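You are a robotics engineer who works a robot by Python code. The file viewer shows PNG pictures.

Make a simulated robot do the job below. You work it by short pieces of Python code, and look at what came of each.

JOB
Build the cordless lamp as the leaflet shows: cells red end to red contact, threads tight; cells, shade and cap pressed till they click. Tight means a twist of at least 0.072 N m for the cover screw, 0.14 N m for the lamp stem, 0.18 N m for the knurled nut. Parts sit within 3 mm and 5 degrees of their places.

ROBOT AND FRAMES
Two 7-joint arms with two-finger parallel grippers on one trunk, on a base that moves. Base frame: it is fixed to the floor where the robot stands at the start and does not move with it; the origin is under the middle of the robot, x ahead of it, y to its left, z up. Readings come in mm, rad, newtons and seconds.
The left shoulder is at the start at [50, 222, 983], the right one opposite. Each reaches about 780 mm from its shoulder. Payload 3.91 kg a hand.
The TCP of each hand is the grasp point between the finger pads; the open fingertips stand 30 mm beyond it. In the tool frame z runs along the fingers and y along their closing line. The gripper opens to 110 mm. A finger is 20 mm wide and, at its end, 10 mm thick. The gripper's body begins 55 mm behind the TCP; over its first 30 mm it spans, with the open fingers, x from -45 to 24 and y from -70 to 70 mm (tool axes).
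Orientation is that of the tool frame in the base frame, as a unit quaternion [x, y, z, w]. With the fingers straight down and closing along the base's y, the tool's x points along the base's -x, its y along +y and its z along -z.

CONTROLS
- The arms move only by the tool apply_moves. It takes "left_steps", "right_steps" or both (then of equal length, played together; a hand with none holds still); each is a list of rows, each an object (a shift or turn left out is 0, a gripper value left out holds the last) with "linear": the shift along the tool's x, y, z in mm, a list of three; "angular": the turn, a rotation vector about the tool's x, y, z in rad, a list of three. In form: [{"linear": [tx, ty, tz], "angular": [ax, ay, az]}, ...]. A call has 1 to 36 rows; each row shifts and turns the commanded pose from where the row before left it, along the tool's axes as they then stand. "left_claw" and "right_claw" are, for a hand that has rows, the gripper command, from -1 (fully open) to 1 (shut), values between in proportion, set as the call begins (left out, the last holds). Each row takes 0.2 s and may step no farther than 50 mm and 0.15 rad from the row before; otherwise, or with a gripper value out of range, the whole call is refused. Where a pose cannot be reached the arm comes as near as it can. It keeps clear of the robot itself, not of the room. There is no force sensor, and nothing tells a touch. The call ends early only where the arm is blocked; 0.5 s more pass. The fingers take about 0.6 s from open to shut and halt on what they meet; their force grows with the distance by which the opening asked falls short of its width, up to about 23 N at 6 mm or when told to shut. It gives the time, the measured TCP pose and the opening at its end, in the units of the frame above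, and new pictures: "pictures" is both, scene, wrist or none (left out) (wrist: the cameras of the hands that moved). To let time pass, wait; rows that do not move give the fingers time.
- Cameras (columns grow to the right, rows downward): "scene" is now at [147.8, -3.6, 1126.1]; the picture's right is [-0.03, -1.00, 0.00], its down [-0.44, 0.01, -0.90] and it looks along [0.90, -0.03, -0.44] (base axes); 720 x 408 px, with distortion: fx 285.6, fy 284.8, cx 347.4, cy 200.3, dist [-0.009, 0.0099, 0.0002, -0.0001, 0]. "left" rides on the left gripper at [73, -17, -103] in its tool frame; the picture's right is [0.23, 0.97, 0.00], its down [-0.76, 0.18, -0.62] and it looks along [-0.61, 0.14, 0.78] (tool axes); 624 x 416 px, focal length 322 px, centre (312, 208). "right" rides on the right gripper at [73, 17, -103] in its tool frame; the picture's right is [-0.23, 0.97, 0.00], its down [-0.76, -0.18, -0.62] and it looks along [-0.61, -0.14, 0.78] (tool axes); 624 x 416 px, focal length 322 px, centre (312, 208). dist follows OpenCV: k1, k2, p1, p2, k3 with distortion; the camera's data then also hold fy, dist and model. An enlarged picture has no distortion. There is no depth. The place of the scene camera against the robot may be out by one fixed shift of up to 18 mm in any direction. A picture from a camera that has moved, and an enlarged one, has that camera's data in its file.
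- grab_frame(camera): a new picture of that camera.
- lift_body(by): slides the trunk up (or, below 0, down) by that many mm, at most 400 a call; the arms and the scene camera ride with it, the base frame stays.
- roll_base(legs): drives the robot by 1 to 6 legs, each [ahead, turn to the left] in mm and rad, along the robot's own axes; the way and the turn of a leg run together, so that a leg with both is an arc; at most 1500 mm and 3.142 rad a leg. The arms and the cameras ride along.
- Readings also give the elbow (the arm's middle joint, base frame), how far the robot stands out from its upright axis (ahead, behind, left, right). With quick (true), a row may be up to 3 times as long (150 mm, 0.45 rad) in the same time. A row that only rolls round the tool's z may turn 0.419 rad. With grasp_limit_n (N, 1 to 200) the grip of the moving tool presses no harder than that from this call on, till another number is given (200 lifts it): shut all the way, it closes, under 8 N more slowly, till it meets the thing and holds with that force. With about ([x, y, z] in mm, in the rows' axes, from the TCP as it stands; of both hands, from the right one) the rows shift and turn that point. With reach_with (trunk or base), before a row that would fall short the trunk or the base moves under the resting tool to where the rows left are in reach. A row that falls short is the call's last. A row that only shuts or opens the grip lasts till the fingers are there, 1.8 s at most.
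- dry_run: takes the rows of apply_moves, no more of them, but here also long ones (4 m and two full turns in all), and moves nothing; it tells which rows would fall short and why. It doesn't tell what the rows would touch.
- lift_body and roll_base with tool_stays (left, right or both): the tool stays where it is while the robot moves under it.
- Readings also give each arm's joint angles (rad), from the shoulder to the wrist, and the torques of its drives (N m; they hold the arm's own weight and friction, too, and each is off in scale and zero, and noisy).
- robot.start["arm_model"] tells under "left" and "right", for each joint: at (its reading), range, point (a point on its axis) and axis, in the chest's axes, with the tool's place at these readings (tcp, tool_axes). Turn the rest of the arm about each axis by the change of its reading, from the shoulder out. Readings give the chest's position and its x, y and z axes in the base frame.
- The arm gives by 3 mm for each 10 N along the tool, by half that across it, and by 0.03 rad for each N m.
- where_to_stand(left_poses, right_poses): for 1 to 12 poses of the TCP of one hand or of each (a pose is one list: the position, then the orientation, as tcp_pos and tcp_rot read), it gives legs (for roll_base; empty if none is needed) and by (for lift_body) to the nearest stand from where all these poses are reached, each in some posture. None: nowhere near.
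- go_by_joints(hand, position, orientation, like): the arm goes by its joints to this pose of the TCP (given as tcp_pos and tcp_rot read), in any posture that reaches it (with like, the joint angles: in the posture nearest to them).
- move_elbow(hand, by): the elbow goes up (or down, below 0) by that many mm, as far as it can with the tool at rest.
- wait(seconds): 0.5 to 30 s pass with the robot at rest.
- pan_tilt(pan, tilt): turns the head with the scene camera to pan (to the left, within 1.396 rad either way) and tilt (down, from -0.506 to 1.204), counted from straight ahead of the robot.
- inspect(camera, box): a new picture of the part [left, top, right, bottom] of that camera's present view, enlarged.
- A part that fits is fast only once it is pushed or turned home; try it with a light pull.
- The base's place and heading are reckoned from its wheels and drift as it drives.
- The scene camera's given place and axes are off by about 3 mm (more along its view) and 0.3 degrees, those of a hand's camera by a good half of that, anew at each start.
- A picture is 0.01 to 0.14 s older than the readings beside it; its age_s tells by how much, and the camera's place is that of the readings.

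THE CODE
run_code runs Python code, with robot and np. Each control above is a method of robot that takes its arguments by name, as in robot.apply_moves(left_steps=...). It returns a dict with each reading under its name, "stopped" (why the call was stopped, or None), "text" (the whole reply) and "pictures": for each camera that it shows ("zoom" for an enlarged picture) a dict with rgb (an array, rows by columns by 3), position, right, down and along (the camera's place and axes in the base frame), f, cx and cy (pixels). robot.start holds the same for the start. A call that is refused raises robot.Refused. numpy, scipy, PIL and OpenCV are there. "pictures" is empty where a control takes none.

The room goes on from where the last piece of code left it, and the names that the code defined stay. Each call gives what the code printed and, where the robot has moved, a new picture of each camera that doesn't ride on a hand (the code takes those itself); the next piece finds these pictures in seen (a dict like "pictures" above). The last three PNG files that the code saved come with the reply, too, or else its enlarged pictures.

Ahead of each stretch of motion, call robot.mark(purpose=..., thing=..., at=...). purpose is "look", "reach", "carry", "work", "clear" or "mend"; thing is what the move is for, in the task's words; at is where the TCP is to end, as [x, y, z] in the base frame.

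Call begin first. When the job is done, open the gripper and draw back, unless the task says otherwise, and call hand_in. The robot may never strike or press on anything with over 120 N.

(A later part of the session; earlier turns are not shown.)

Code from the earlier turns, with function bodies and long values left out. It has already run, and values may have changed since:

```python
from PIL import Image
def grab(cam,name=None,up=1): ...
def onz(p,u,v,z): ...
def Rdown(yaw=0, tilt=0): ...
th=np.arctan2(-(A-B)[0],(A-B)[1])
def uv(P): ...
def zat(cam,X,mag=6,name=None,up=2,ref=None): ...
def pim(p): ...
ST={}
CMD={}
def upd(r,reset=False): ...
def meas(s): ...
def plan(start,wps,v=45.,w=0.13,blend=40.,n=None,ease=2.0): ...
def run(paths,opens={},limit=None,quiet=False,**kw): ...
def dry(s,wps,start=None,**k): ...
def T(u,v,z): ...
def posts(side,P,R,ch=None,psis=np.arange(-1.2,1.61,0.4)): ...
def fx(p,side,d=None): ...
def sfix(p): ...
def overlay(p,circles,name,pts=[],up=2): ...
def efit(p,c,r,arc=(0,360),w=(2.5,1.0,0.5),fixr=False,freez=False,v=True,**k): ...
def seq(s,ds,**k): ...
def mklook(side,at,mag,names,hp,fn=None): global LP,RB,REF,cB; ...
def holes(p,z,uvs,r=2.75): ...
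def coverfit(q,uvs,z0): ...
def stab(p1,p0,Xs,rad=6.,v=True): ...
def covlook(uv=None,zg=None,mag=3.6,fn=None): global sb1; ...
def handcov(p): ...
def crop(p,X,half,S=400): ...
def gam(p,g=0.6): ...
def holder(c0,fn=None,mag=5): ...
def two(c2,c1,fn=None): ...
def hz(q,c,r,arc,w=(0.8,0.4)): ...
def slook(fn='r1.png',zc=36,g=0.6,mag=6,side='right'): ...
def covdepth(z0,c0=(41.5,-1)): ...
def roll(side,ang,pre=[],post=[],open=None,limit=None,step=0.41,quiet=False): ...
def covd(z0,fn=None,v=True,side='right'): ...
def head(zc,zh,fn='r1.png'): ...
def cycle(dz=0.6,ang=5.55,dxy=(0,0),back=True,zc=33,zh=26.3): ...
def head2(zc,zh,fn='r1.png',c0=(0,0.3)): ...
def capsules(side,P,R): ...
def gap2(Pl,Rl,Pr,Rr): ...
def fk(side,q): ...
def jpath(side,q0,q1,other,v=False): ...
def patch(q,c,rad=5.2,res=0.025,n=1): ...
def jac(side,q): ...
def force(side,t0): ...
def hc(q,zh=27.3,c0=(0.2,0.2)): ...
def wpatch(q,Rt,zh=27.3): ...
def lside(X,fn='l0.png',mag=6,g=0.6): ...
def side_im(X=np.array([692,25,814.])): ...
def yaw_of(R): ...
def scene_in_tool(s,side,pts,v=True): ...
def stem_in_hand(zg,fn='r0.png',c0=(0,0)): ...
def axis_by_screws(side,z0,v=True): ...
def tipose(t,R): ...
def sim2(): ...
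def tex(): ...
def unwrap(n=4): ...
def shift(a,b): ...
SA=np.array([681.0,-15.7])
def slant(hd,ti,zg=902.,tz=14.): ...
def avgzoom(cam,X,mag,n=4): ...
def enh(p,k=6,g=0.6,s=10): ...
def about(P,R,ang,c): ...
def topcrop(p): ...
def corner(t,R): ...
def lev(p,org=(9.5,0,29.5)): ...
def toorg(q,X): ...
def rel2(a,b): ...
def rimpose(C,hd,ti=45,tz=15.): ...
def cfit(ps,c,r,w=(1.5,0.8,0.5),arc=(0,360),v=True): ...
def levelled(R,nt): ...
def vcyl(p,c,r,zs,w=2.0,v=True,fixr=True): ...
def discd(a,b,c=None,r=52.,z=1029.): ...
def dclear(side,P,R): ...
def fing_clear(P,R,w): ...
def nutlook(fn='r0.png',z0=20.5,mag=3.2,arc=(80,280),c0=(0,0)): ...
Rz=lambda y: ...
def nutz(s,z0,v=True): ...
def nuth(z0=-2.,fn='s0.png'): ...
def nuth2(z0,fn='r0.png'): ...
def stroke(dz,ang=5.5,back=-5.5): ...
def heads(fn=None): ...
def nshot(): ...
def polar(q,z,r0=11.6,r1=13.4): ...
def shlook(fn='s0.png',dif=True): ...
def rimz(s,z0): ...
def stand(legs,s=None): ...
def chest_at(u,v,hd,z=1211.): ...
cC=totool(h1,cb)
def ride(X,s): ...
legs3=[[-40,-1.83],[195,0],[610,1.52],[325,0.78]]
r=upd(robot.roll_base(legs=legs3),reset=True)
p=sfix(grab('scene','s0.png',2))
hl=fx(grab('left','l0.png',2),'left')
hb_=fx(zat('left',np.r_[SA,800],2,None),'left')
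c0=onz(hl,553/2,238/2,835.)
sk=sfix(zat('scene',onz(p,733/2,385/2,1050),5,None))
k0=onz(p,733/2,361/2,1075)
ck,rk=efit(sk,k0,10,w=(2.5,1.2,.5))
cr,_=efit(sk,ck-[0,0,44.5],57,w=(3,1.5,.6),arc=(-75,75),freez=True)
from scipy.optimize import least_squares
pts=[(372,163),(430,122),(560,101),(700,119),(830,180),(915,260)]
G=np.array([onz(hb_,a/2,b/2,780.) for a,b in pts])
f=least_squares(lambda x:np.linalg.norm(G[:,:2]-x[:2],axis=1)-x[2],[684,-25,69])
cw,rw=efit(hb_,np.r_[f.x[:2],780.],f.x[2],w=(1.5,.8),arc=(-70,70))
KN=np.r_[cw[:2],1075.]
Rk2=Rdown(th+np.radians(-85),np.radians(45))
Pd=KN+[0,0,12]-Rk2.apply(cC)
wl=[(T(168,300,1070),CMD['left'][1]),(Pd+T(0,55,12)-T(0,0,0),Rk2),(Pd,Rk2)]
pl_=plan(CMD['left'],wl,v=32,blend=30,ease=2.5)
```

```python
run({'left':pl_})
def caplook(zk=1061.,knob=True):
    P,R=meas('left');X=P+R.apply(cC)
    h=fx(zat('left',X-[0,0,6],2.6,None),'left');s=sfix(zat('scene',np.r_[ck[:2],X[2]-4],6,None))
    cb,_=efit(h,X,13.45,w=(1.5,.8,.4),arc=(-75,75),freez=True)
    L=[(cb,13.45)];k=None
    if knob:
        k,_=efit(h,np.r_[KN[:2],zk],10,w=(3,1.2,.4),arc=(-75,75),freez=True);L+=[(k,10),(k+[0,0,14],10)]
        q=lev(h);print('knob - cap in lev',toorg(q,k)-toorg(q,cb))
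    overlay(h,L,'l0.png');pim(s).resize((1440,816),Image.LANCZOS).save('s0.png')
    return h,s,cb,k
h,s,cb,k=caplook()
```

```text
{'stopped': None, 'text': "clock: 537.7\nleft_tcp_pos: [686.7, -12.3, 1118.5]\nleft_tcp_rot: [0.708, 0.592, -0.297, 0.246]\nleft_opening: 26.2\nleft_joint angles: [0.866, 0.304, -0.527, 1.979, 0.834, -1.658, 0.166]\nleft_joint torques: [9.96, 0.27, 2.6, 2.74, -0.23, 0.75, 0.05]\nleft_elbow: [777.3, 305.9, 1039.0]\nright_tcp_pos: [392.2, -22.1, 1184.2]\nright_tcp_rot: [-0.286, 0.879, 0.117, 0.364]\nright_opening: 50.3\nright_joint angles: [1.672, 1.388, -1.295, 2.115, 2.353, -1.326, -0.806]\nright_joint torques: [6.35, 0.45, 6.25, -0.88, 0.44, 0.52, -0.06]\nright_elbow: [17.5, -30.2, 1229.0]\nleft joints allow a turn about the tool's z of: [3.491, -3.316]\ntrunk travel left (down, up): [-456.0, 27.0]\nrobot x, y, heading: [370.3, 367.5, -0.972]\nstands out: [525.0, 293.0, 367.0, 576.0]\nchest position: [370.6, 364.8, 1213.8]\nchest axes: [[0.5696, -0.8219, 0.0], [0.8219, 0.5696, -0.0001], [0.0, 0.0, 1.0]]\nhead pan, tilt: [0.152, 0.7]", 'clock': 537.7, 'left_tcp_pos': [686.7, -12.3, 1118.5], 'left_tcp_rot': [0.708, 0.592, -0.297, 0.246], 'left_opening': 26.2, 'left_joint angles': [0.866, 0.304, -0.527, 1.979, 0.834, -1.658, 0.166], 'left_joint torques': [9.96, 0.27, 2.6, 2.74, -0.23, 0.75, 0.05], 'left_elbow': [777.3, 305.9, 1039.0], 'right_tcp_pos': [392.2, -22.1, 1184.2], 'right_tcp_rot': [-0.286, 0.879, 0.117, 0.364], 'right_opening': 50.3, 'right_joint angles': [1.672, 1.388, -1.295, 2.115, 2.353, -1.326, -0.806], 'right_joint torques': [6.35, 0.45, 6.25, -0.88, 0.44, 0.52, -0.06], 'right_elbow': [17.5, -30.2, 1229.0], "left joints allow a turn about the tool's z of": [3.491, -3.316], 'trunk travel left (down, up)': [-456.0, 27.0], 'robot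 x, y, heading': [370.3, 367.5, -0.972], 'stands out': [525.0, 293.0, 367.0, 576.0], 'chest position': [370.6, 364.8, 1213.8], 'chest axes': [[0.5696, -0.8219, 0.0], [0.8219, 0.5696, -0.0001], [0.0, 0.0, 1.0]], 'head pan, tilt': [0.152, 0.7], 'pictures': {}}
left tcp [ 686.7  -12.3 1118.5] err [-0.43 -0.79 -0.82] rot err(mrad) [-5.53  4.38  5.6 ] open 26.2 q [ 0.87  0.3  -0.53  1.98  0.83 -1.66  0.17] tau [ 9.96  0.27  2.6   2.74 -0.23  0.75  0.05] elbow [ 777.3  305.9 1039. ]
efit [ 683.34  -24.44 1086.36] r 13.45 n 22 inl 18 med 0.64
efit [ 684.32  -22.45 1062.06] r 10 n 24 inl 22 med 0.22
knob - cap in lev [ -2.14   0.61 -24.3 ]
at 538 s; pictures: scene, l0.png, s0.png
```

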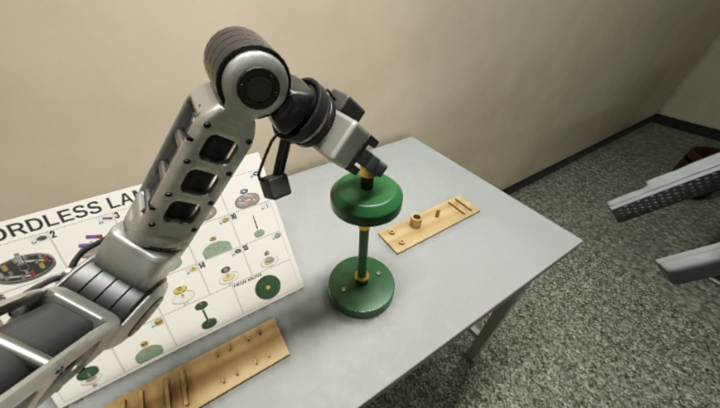

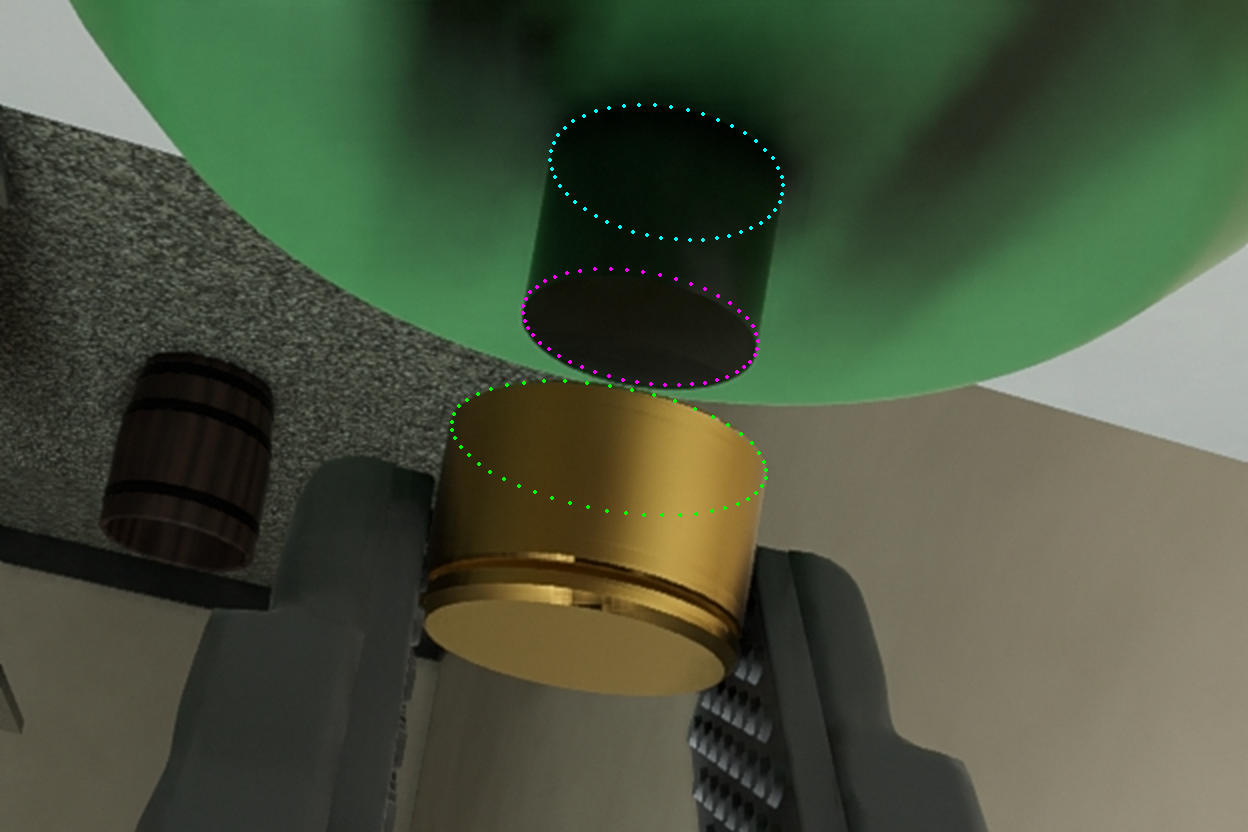

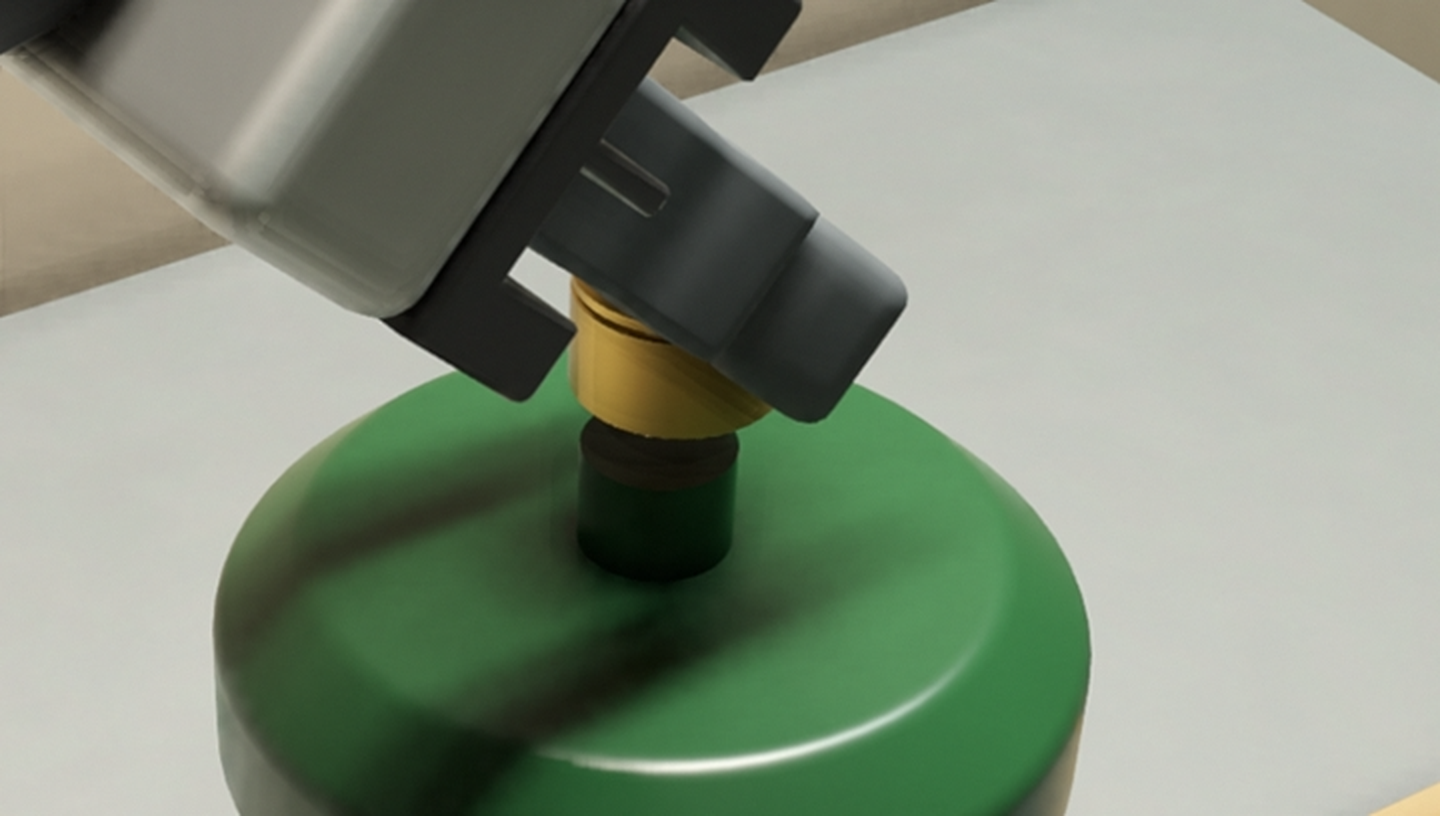

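```python
q=lev(h)
d=q['Q'].apply([-1.8,0.55,0])
_=seq('left',[d*0.7+[0,0,-2.5],d+[0,0,-6.5]])
h,s,cb,k=caplook(1062.)
```

```text
{'stopped': None, 'text': "clock: 538.5\nleft_tcp_pos: [688.5, -9.1, 1111.4]\nleft_tcp_rot: [0.708, 0.592, -0.296, 0.245]\nleft_opening: 26.2\nleft_joint angles: [0.843, 0.316, -0.527, 1.988, 0.831, -1.644, 0.159]\nleft_joint torques: [9.89, 0.81, 2.82, 3.08, -0.18, 0.69, 0.05]\nleft_elbow: [775.6, 310.4, 1035.3]\nright_tcp_pos: [392.1, -22.1, 1184.2]\nright_tcp_rot: [-0.286, 0.879, 0.117, 0.364]\nright_opening: 50.3\nright_joint angles: [1.672, 1.388, -1.295, 2.115, 2.353, -1.326, -0.806]\nright_joint torques: [6.19, -0.16, 6.19, -0.93, 0.46, 0.49, -0.04]\nright_elbow: [17.5, -30.2, 1229.0]\nleft joints allow a turn about the tool's z of: [3.491, -3.491]\ntrunk travel left (down, up): [-456.0, 27.0]\nrobot x, y, heading: [370.3, 367.5, -0.972]\nstands out: [524.0, 293.0, 371.0, 576.0]\nchest position: [370.6, 364.7, 1213.8]\nchest axes: [[0.5696, -0.8219, 0.0], [0.8219, 0.5696, 0.0], [0.0, 0.0, 1.0]]\nhead pan, tilt: [0.152, 0.7]", 'clock': 538.5, 'left_tcp_pos': [688.5, -9.1, 1111.4], 'left_tcp_rot': [0.708, 0.592, -0.296, 0.245], 'left_opening': 26.2, 'left_joint angles': [0.843, 0.316, -0.527, 1.988, 0.831, -1.644, 0.159], 'left_joint torques': [9.89, 0.81, 2.82, 3.08, -0.18, 0.69, 0.05], 'left_elbow': [775.6, 310.4, 1035.3], 'right_tcp_pos': [392.1, -22.1, 1184.2], 'right_tcp_rot': [-0.286, 0.879, 0.117, 0.364], 'right_opening': 50.3, 'right_joint angles': [1.672, 1.388, -1.295, 2.115, 2.353, -1.326, -0.806], 'right_joint torques': [6.19, -0.16, 6.19, -0.93, 0.46, 0.49, -0.04], 'right_elbow': [17.5, -30.2, 1229.0], "left joints allow a turn about the tool's z of": [3.491, -3.491], 'trunk travel left (down, up)': [-456.0, 27.0], 'robot x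, y, heading': [370.3, 367.5, -0.972], 'stands out': [524.0, 293.0, 371.0, 576.0], 'chest position': [370.6, 364.7, 1213.8], 'chest axes': [[0.5696, -0.8219, 0.0], [0.8219, 0.5696, 0.0], [0.0, 0.0, 1.0]], 'head pan, tilt': [0.152, 0.7], 'pictures': {}}
left tcp [ 688.5   -9.1 1111.4] err [ 0.51  0.74 -1.42] rot err(mrad) [-2.93  4.15  5.5 ] open 26.2 q [ 0.84  0.32 -0.53  1.99  0.83 -1.64  0.16] tau [ 9.89  0.81  2.82  3.08 -0.18  0.69  0.05] elbow [ 775.6  310.4 1035.3]
efit [ 684.49  -21.46 1079.46] r 13.45 n 25 inl 25 med 0.25
efit [ 684.24  -17.4  1063.43] r 10 n 16 inl 9 med 1.26
knob - cap in lev [ -3.96  -0.97 -16.04]
at 539 s; pictures: scene, l0.png, s0.png
```

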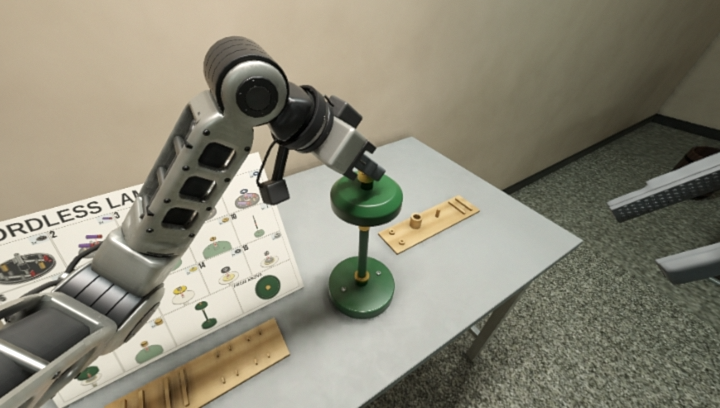

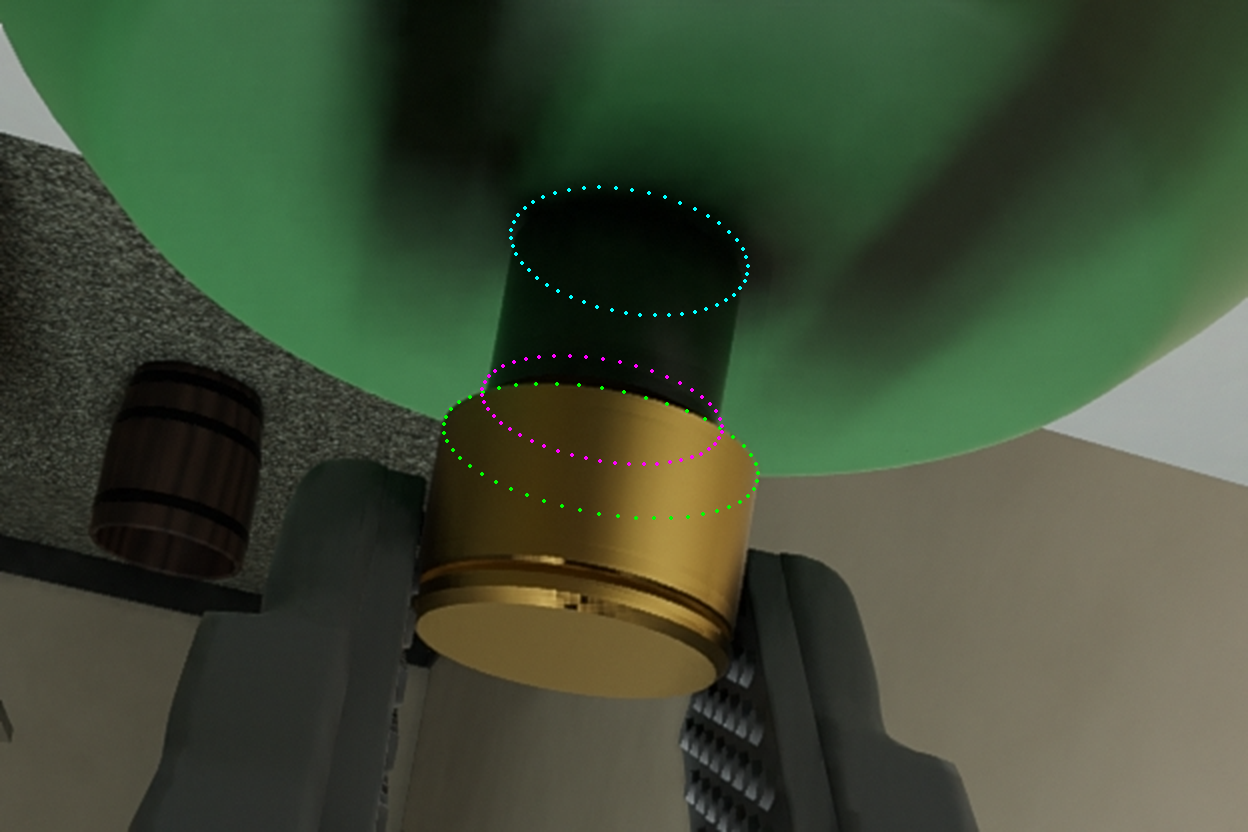

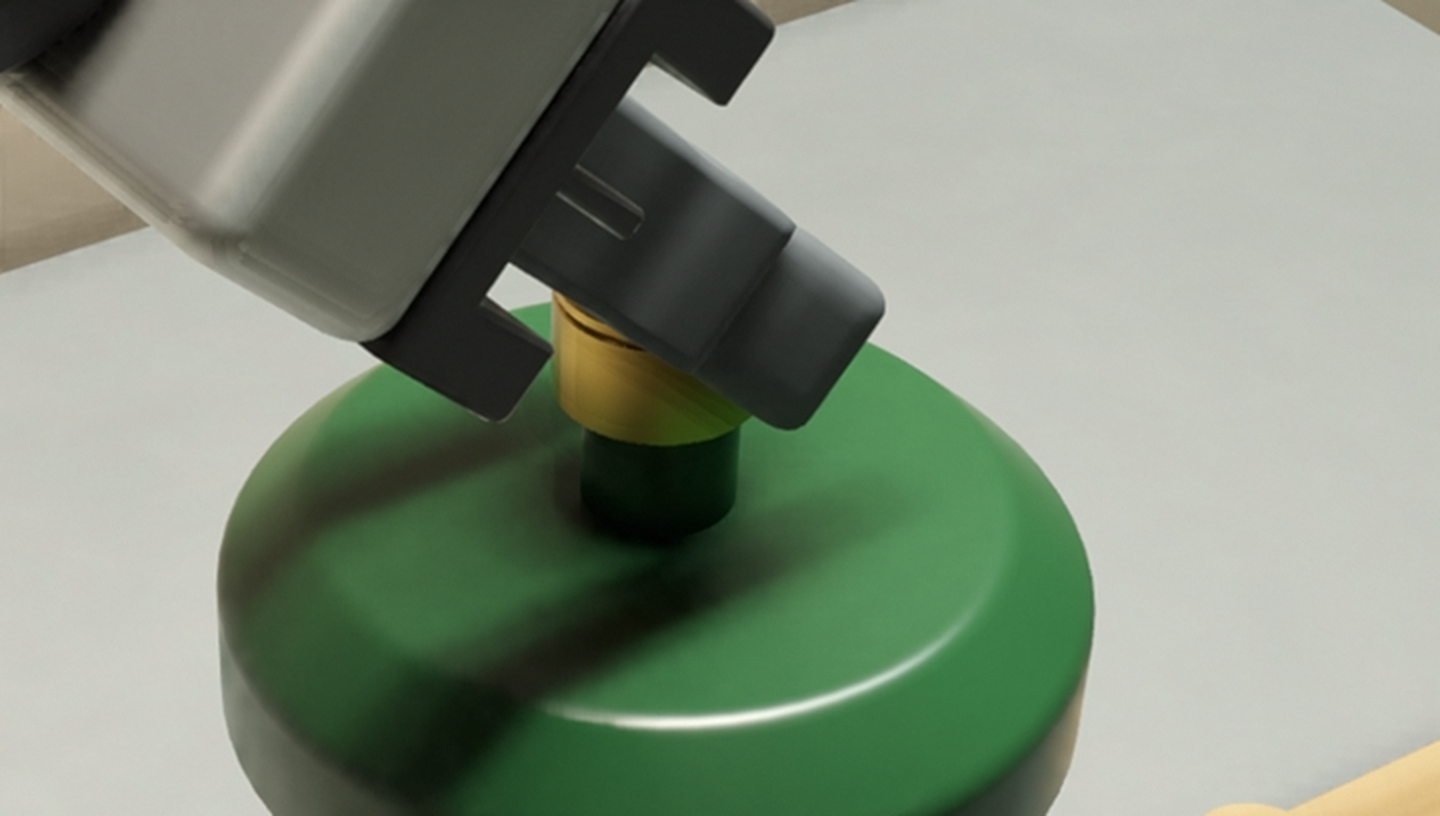

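```python
a=vcyl(h,[684.5,-21.8],10,np.arange(1065,1073,0.5),w=1.5)
b=vcyl(h,cb,13.45,np.arange(1080,1083,0.25),w=0.8)
q=lev(h);print(toorg(q,np.r_[a,0])-toorg(q,np.r_[b,0]))
```

```text
vcyl [684.   -21.77] dr -0.02
vcyl [684.44 -21.46] dr 0.12
[ 0.38 -0.37  0.  ]
at 539 s; pictures: none, as the robot has not moved
```

```python
t0l=np.array(ST['left_joint torques'])
d=q['Q'].apply([0.15,-0.25,0])
_=seq('left',[d+[0,0,-2],d+[0,0,-5],d+[0,0,-8],d+[0,0,-10]])
print(force('left',t0l))
h,s,cb,k=caplook(knob=False)
```

```text
{'stopped': None, 'text': "clock: 539.8\nleft_tcp_pos: [686.0, -9.8, 1103.3]\nleft_tcp_rot: [0.711, 0.59, -0.294, 0.245]\nleft_opening: 26.2\nleft_joint angles: [0.824, 0.321, -0.538, 1.988, 0.822, -1.627, 0.143]\nleft_joint torques: [9.53, 0.46, 2.9, 3.09, -0.24, 0.73, 0.12]\nleft_elbow: [774.4, 316.9, 1031.9]\nright_tcp_pos: [392.1, -22.2, 1184.1]\nright_tcp_rot: [-0.286, 0.879, 0.117, 0.364]\nright_opening: 50.3\nright_joint angles: [1.672, 1.388, -1.295, 2.115, 2.353, -1.326, -0.806]\nright_joint torques: [6.64, -0.36, 6.37, -0.9, 0.42, 0.51, -0.05]\nright_elbow: [17.5, -30.2, 1229.0]\nleft joints allow a turn about the tool's z of: [3.491, -2.618]\ntrunk travel left (down, up): [-456.0, 27.0]\nrobot x, y, heading: [370.3, 367.5, -0.972]\nstands out: [524.0, 293.0, 373.0, 576.0]\nchest position: [370.6, 364.6, 1213.8]\nchest axes: [[0.5696, -0.8219, -0.0001], [0.8219, 0.5696, 0.0], [0.0, -0.0001, 1.0]]\nhead pan, tilt: [0.152, 0.7]", 'clock': 539.8, 'left_tcp_pos': [686.0, -9.8, 1103.3], 'left_tcp_rot': [0.711, 0.59, -0.294, 0.245], 'left_opening': 26.2, 'left_joint angles': [0.824, 0.321, -0.538, 1.988, 0.822, -1.627, 0.143], 'left_joint torques': [9.53, 0.46, 2.9, 3.09, -0.24, 0.73, 0.12], 'left_elbow': [774.4, 316.9, 1031.9], 'right_tcp_pos':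 [392.1, -22.2, 1184.1], 'right_tcp_rot': [-0.286, 0.879, 0.117, 0.364], 'right_opening': 50.3, 'right_joint angles': [1.672, 1.388, -1.295, 2.115, 2.353, -1.326, -0.806], 'right_joint torques': [6.64, -0.36, 6.37, -0.9, 0.42, 0.51, -0.05], 'right_elbow': [17.5, -30.2, 1229.0], "left joints allow a turn about the tool's z of": [3.491, -2.618], 'trunk travel left (down, up)': [-456.0, 27.0], 'robot x, y, heading': [370.3, 367.5, -0.972], 'stands out': [524.0, 293.0, 373.0, 576.0], 'chest position': [370.6, 364.6, 1213.8], 'chest axes': [[0.5696, -0.8219, -0.0001], [0.8219, 0.5696, 0.0], [0.0, -0.0001, 1.0]], 'head pan, tilt': [0.152, 0.7], 'pictures': {}}
left tcp [ 686.    -9.8 1103.3] err [-1.72  0.14  0.48] rot err(mrad) [-0.28 -1.44  0.09] open 26.2 q [ 0.82  0.32 -0.54  1.99  0.82 -1.63  0.14] tau [ 9.53  0.46  2.9   3.09 -0.24  0.73  0.12] elbow [ 774.4  316.9 1031.9]
[ 0.   -0.63 -0.23]
efit [ 685.08  -22.21 1069.2 ] r 13.45 n 25 inl 24 med 0.25
at 540 s; pictures: scene, l0.png, s0.png
```

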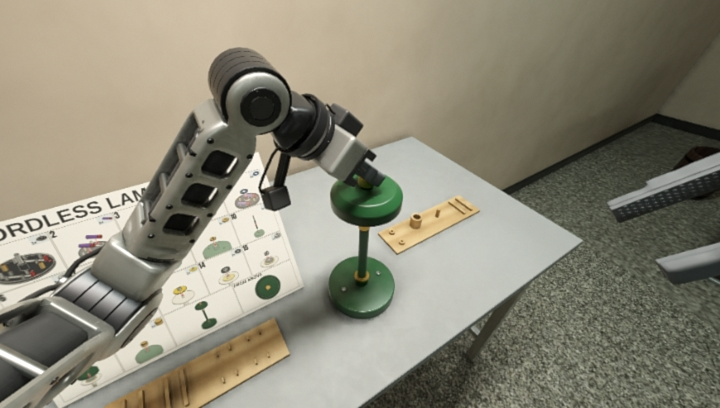

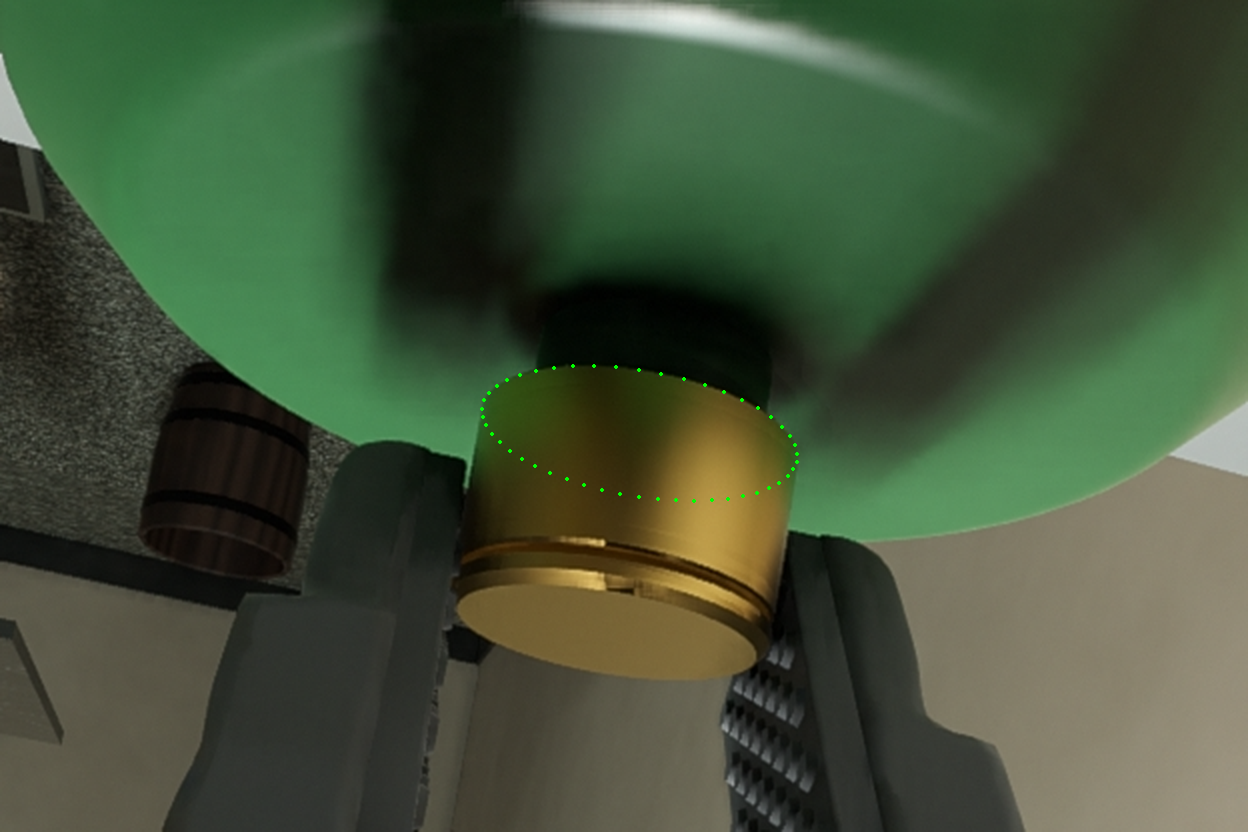

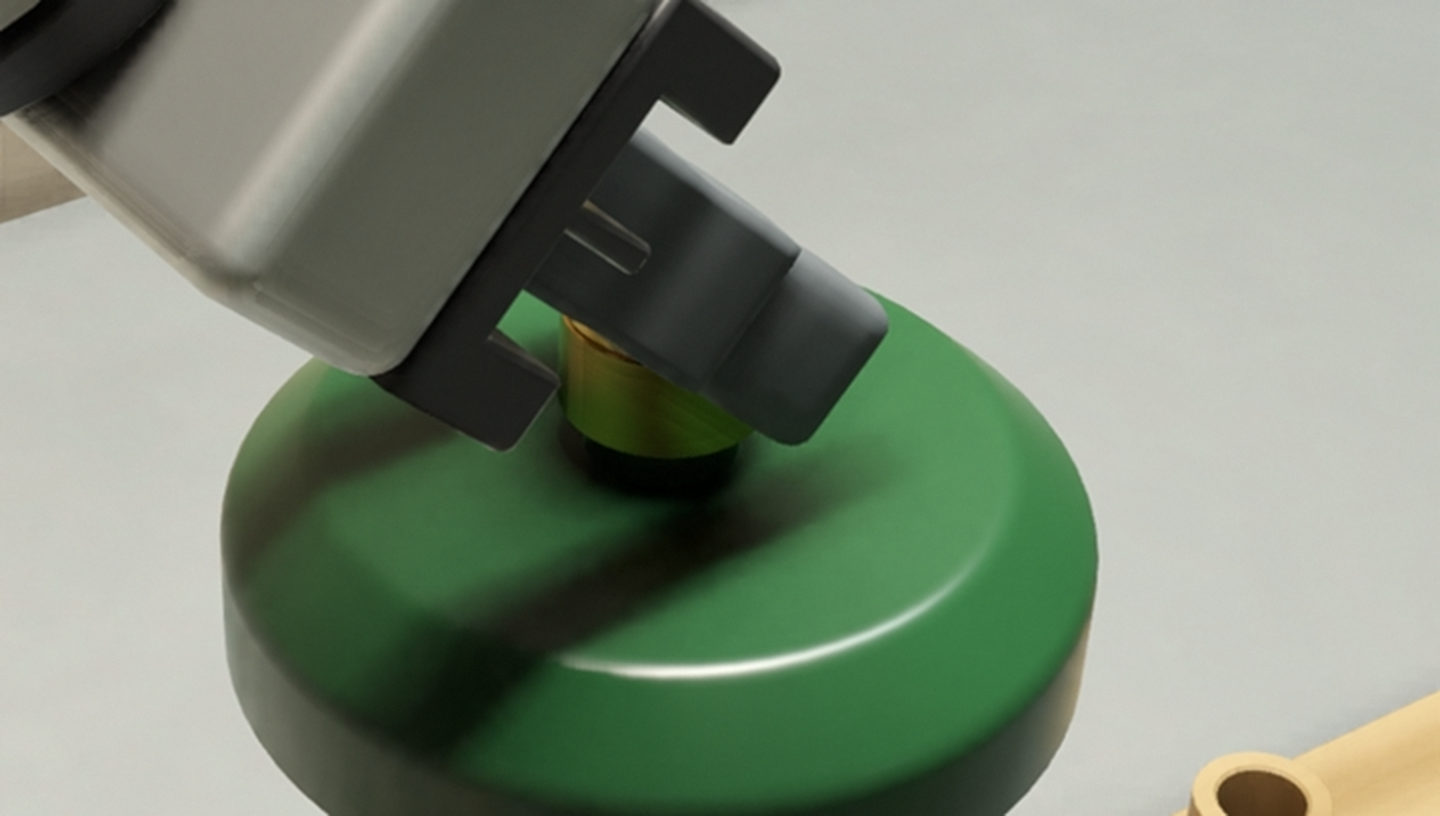

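```python
KNOB=KN.copy();KN=set(ST.keys())|{'pictures','text'}
robot.mark(purpose='work',thing='cap',at=[float(x) for x in CMD['left'][0]-[0,0,8]])
seq('left',[[0,0,-2.5],[0,0,-6],[0,0,-9],[0,0,-12]])
print(force('left',t0l))
h,s,cb,k=caplook(knob=False)
```

```text
left tcp [ 686.7   -9.8 1095.8] err [-1.02  0.14  4.98] rot err(mrad) [-9.89 -2.63  2.41] open 26.2 q [ 0.8   0.33 -0.54  2.    0.81 -1.6   0.14] tau [ 5.94  1.57  0.18  1.91  0.16 -0.61  0.06] elbow [ 774.3  321.5 1028.7]
[-0.87  1.72 -8.34]
efit [ 684.36  -22.48 1064.02] r 13.45 n 20 inl 20 med 0.14
at 541 s; pictures: scene, l0.png, s0.png
```

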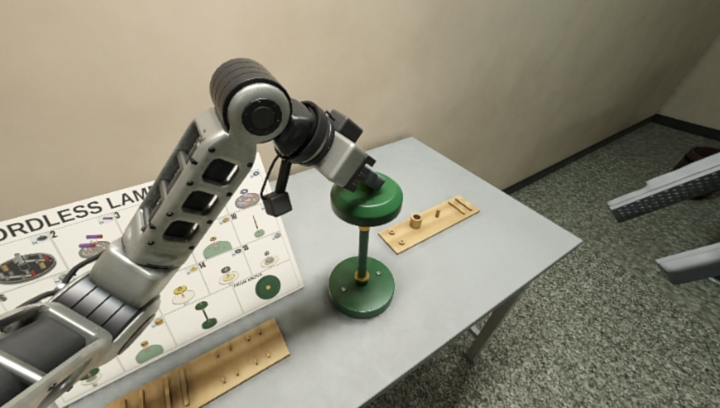

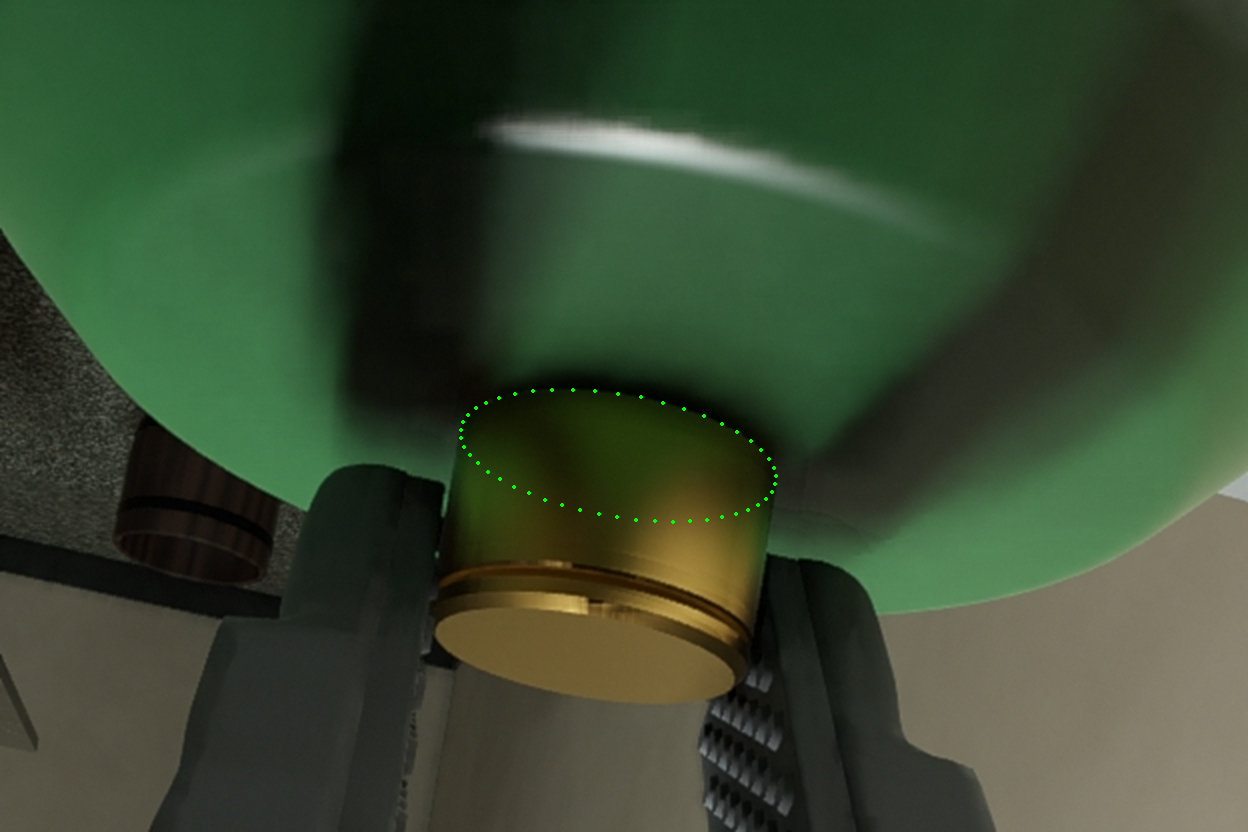

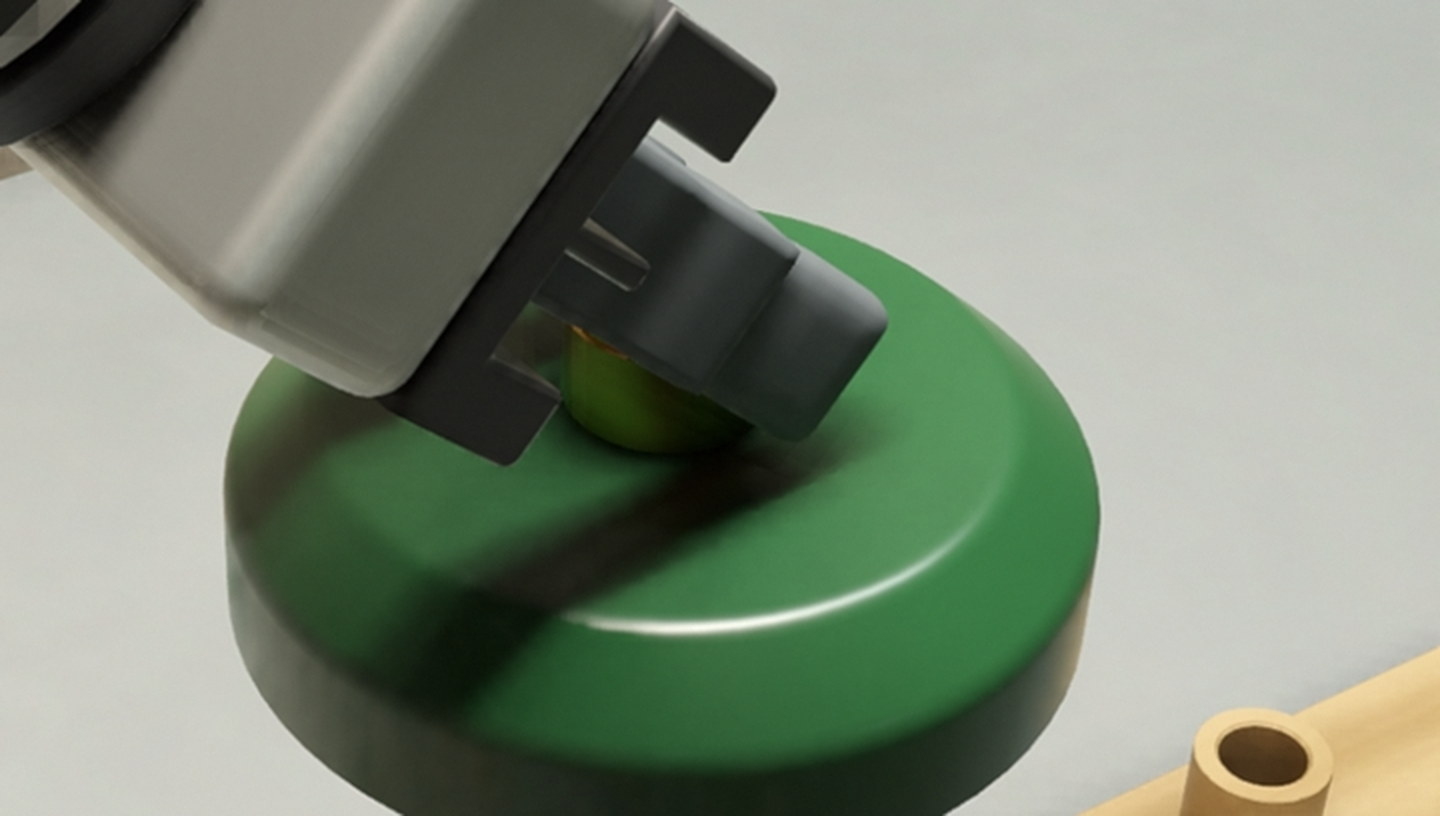

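```python
def capgap(fn='s0.png'):
    s=sfix(zat('scene',np.r_[ck[:2],1045.],5.5,None))
    cr_,_=efit(s,cr,57,w=(2,1,.5),arc=(-75,75),freez=True,v=False)
    z=hz(s,[cr_[0],cr_[1],cr_[2]+31.],13.45,(-50,20),w=(1.8,.7))
    zr=hz(s,cr_,57,(-40,40),w=(.6,))
    print('rim',cr_,'cap foot above rim',round(z-zr,2))
    overlay(s,[(cr_,57),([cr_[0],cr_[1],z],13.45)],fn);return s
capgap(None)
seq('left',[[0,0,-2.5],[0,0,-5],[0,0,-6.5]])
print(force('left',t0l))
capgap()
h=fx(zat('left',np.r_[KNOB[:2],1060],2.6,'l0.png'),'left')
```

```text
rim [ 676.36  -23.85 1029.71] cap foot above rim 31.62
left tcp [ 686.3   -8.5 1093.6] err [-1.42  1.44  9.28] rot err(mrad) [-27.89  -3.59   3.6 ] open 26.3 q [ 0.78  0.34 -0.54  2.    0.8  -1.58  0.13] tau [ 1.84  2.61 -3.29  0.55  0.6  -2.22  0.12] elbow [ 775.6  325.8 1024. ]
[ -2.04   4.24 -17.95]
rim [ 676.39  -23.88 1029.32] cap foot above rim 30.85
at 542 s; pictures: scene, s0.png, l0.png
```

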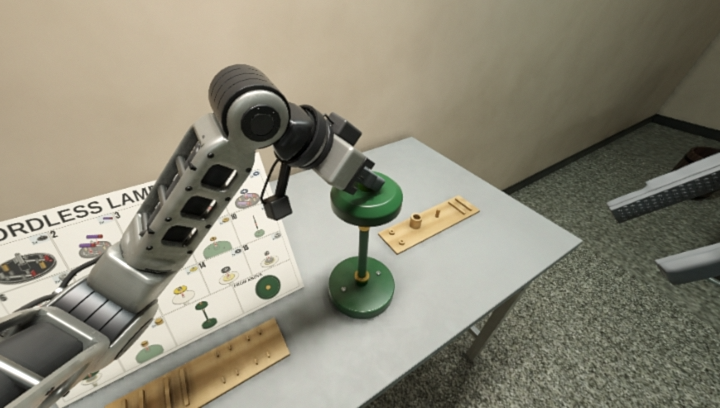

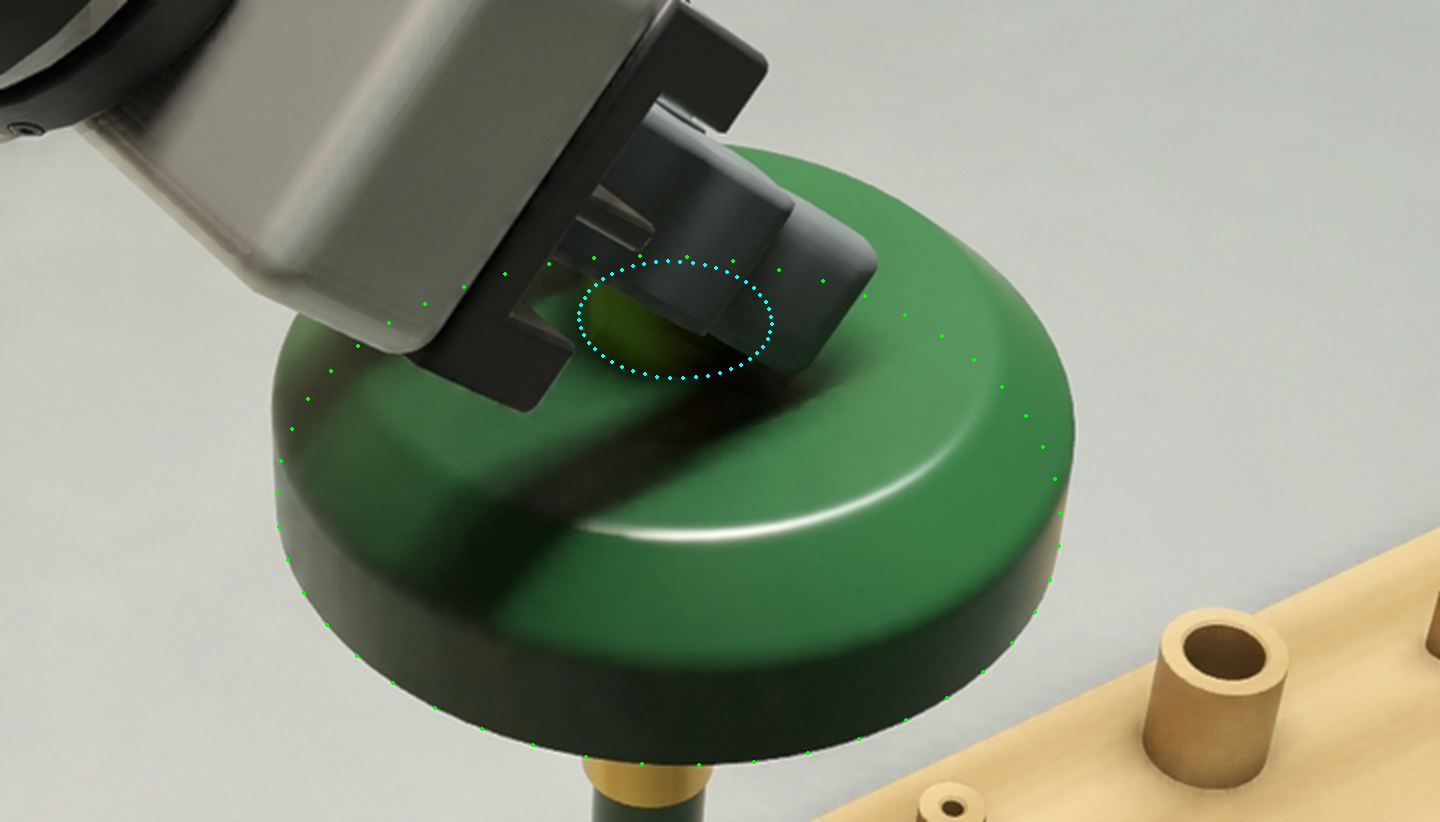

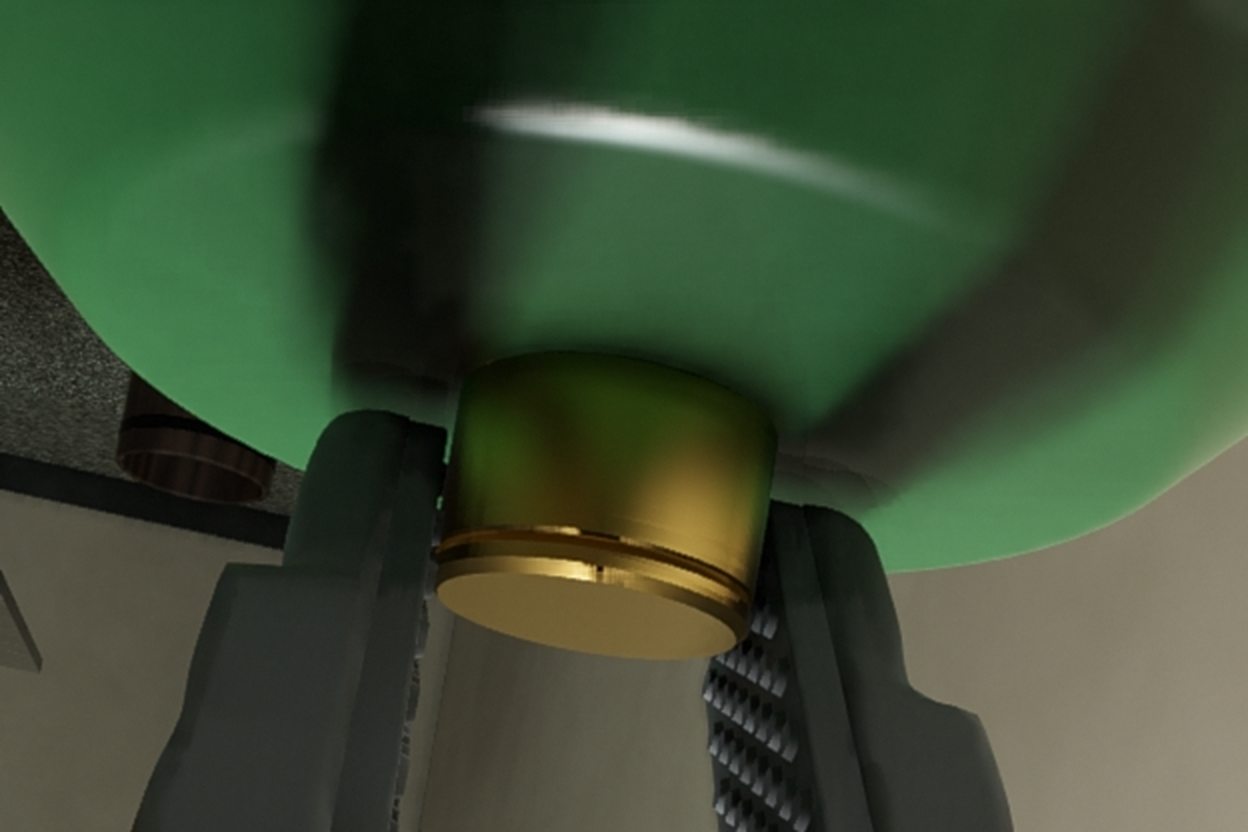

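```python
seq('left',[[0,0,3],[0,0,7],[0,0,10],[0,0,11.5],[0,0,12.3]])
print(force('left',t0l))
capgap()
h=fx(zat('left',np.r_[KNOB[:2],1060],2.6,'l0.png'),'left')
```

```text
left tcp [ 686.9  -10.9 1093.1] err [-0.82 -0.96 -3.52] rot err(mrad) [ 1.63 -0.85 -1.67] open 26.2 q [ 0.8   0.33 -0.55  1.99  0.81 -1.61  0.14] tau [11.6  -0.21  3.48  3.43 -0.11  0.95  0.15] elbow [ 772.2  316.1 1026.8]
[-0.45  0.48  2.75]
rim [ 676.51  -23.91 1029.85] cap foot above rim 30.82
at 543 s; pictures: scene, s0.png, l0.png
```

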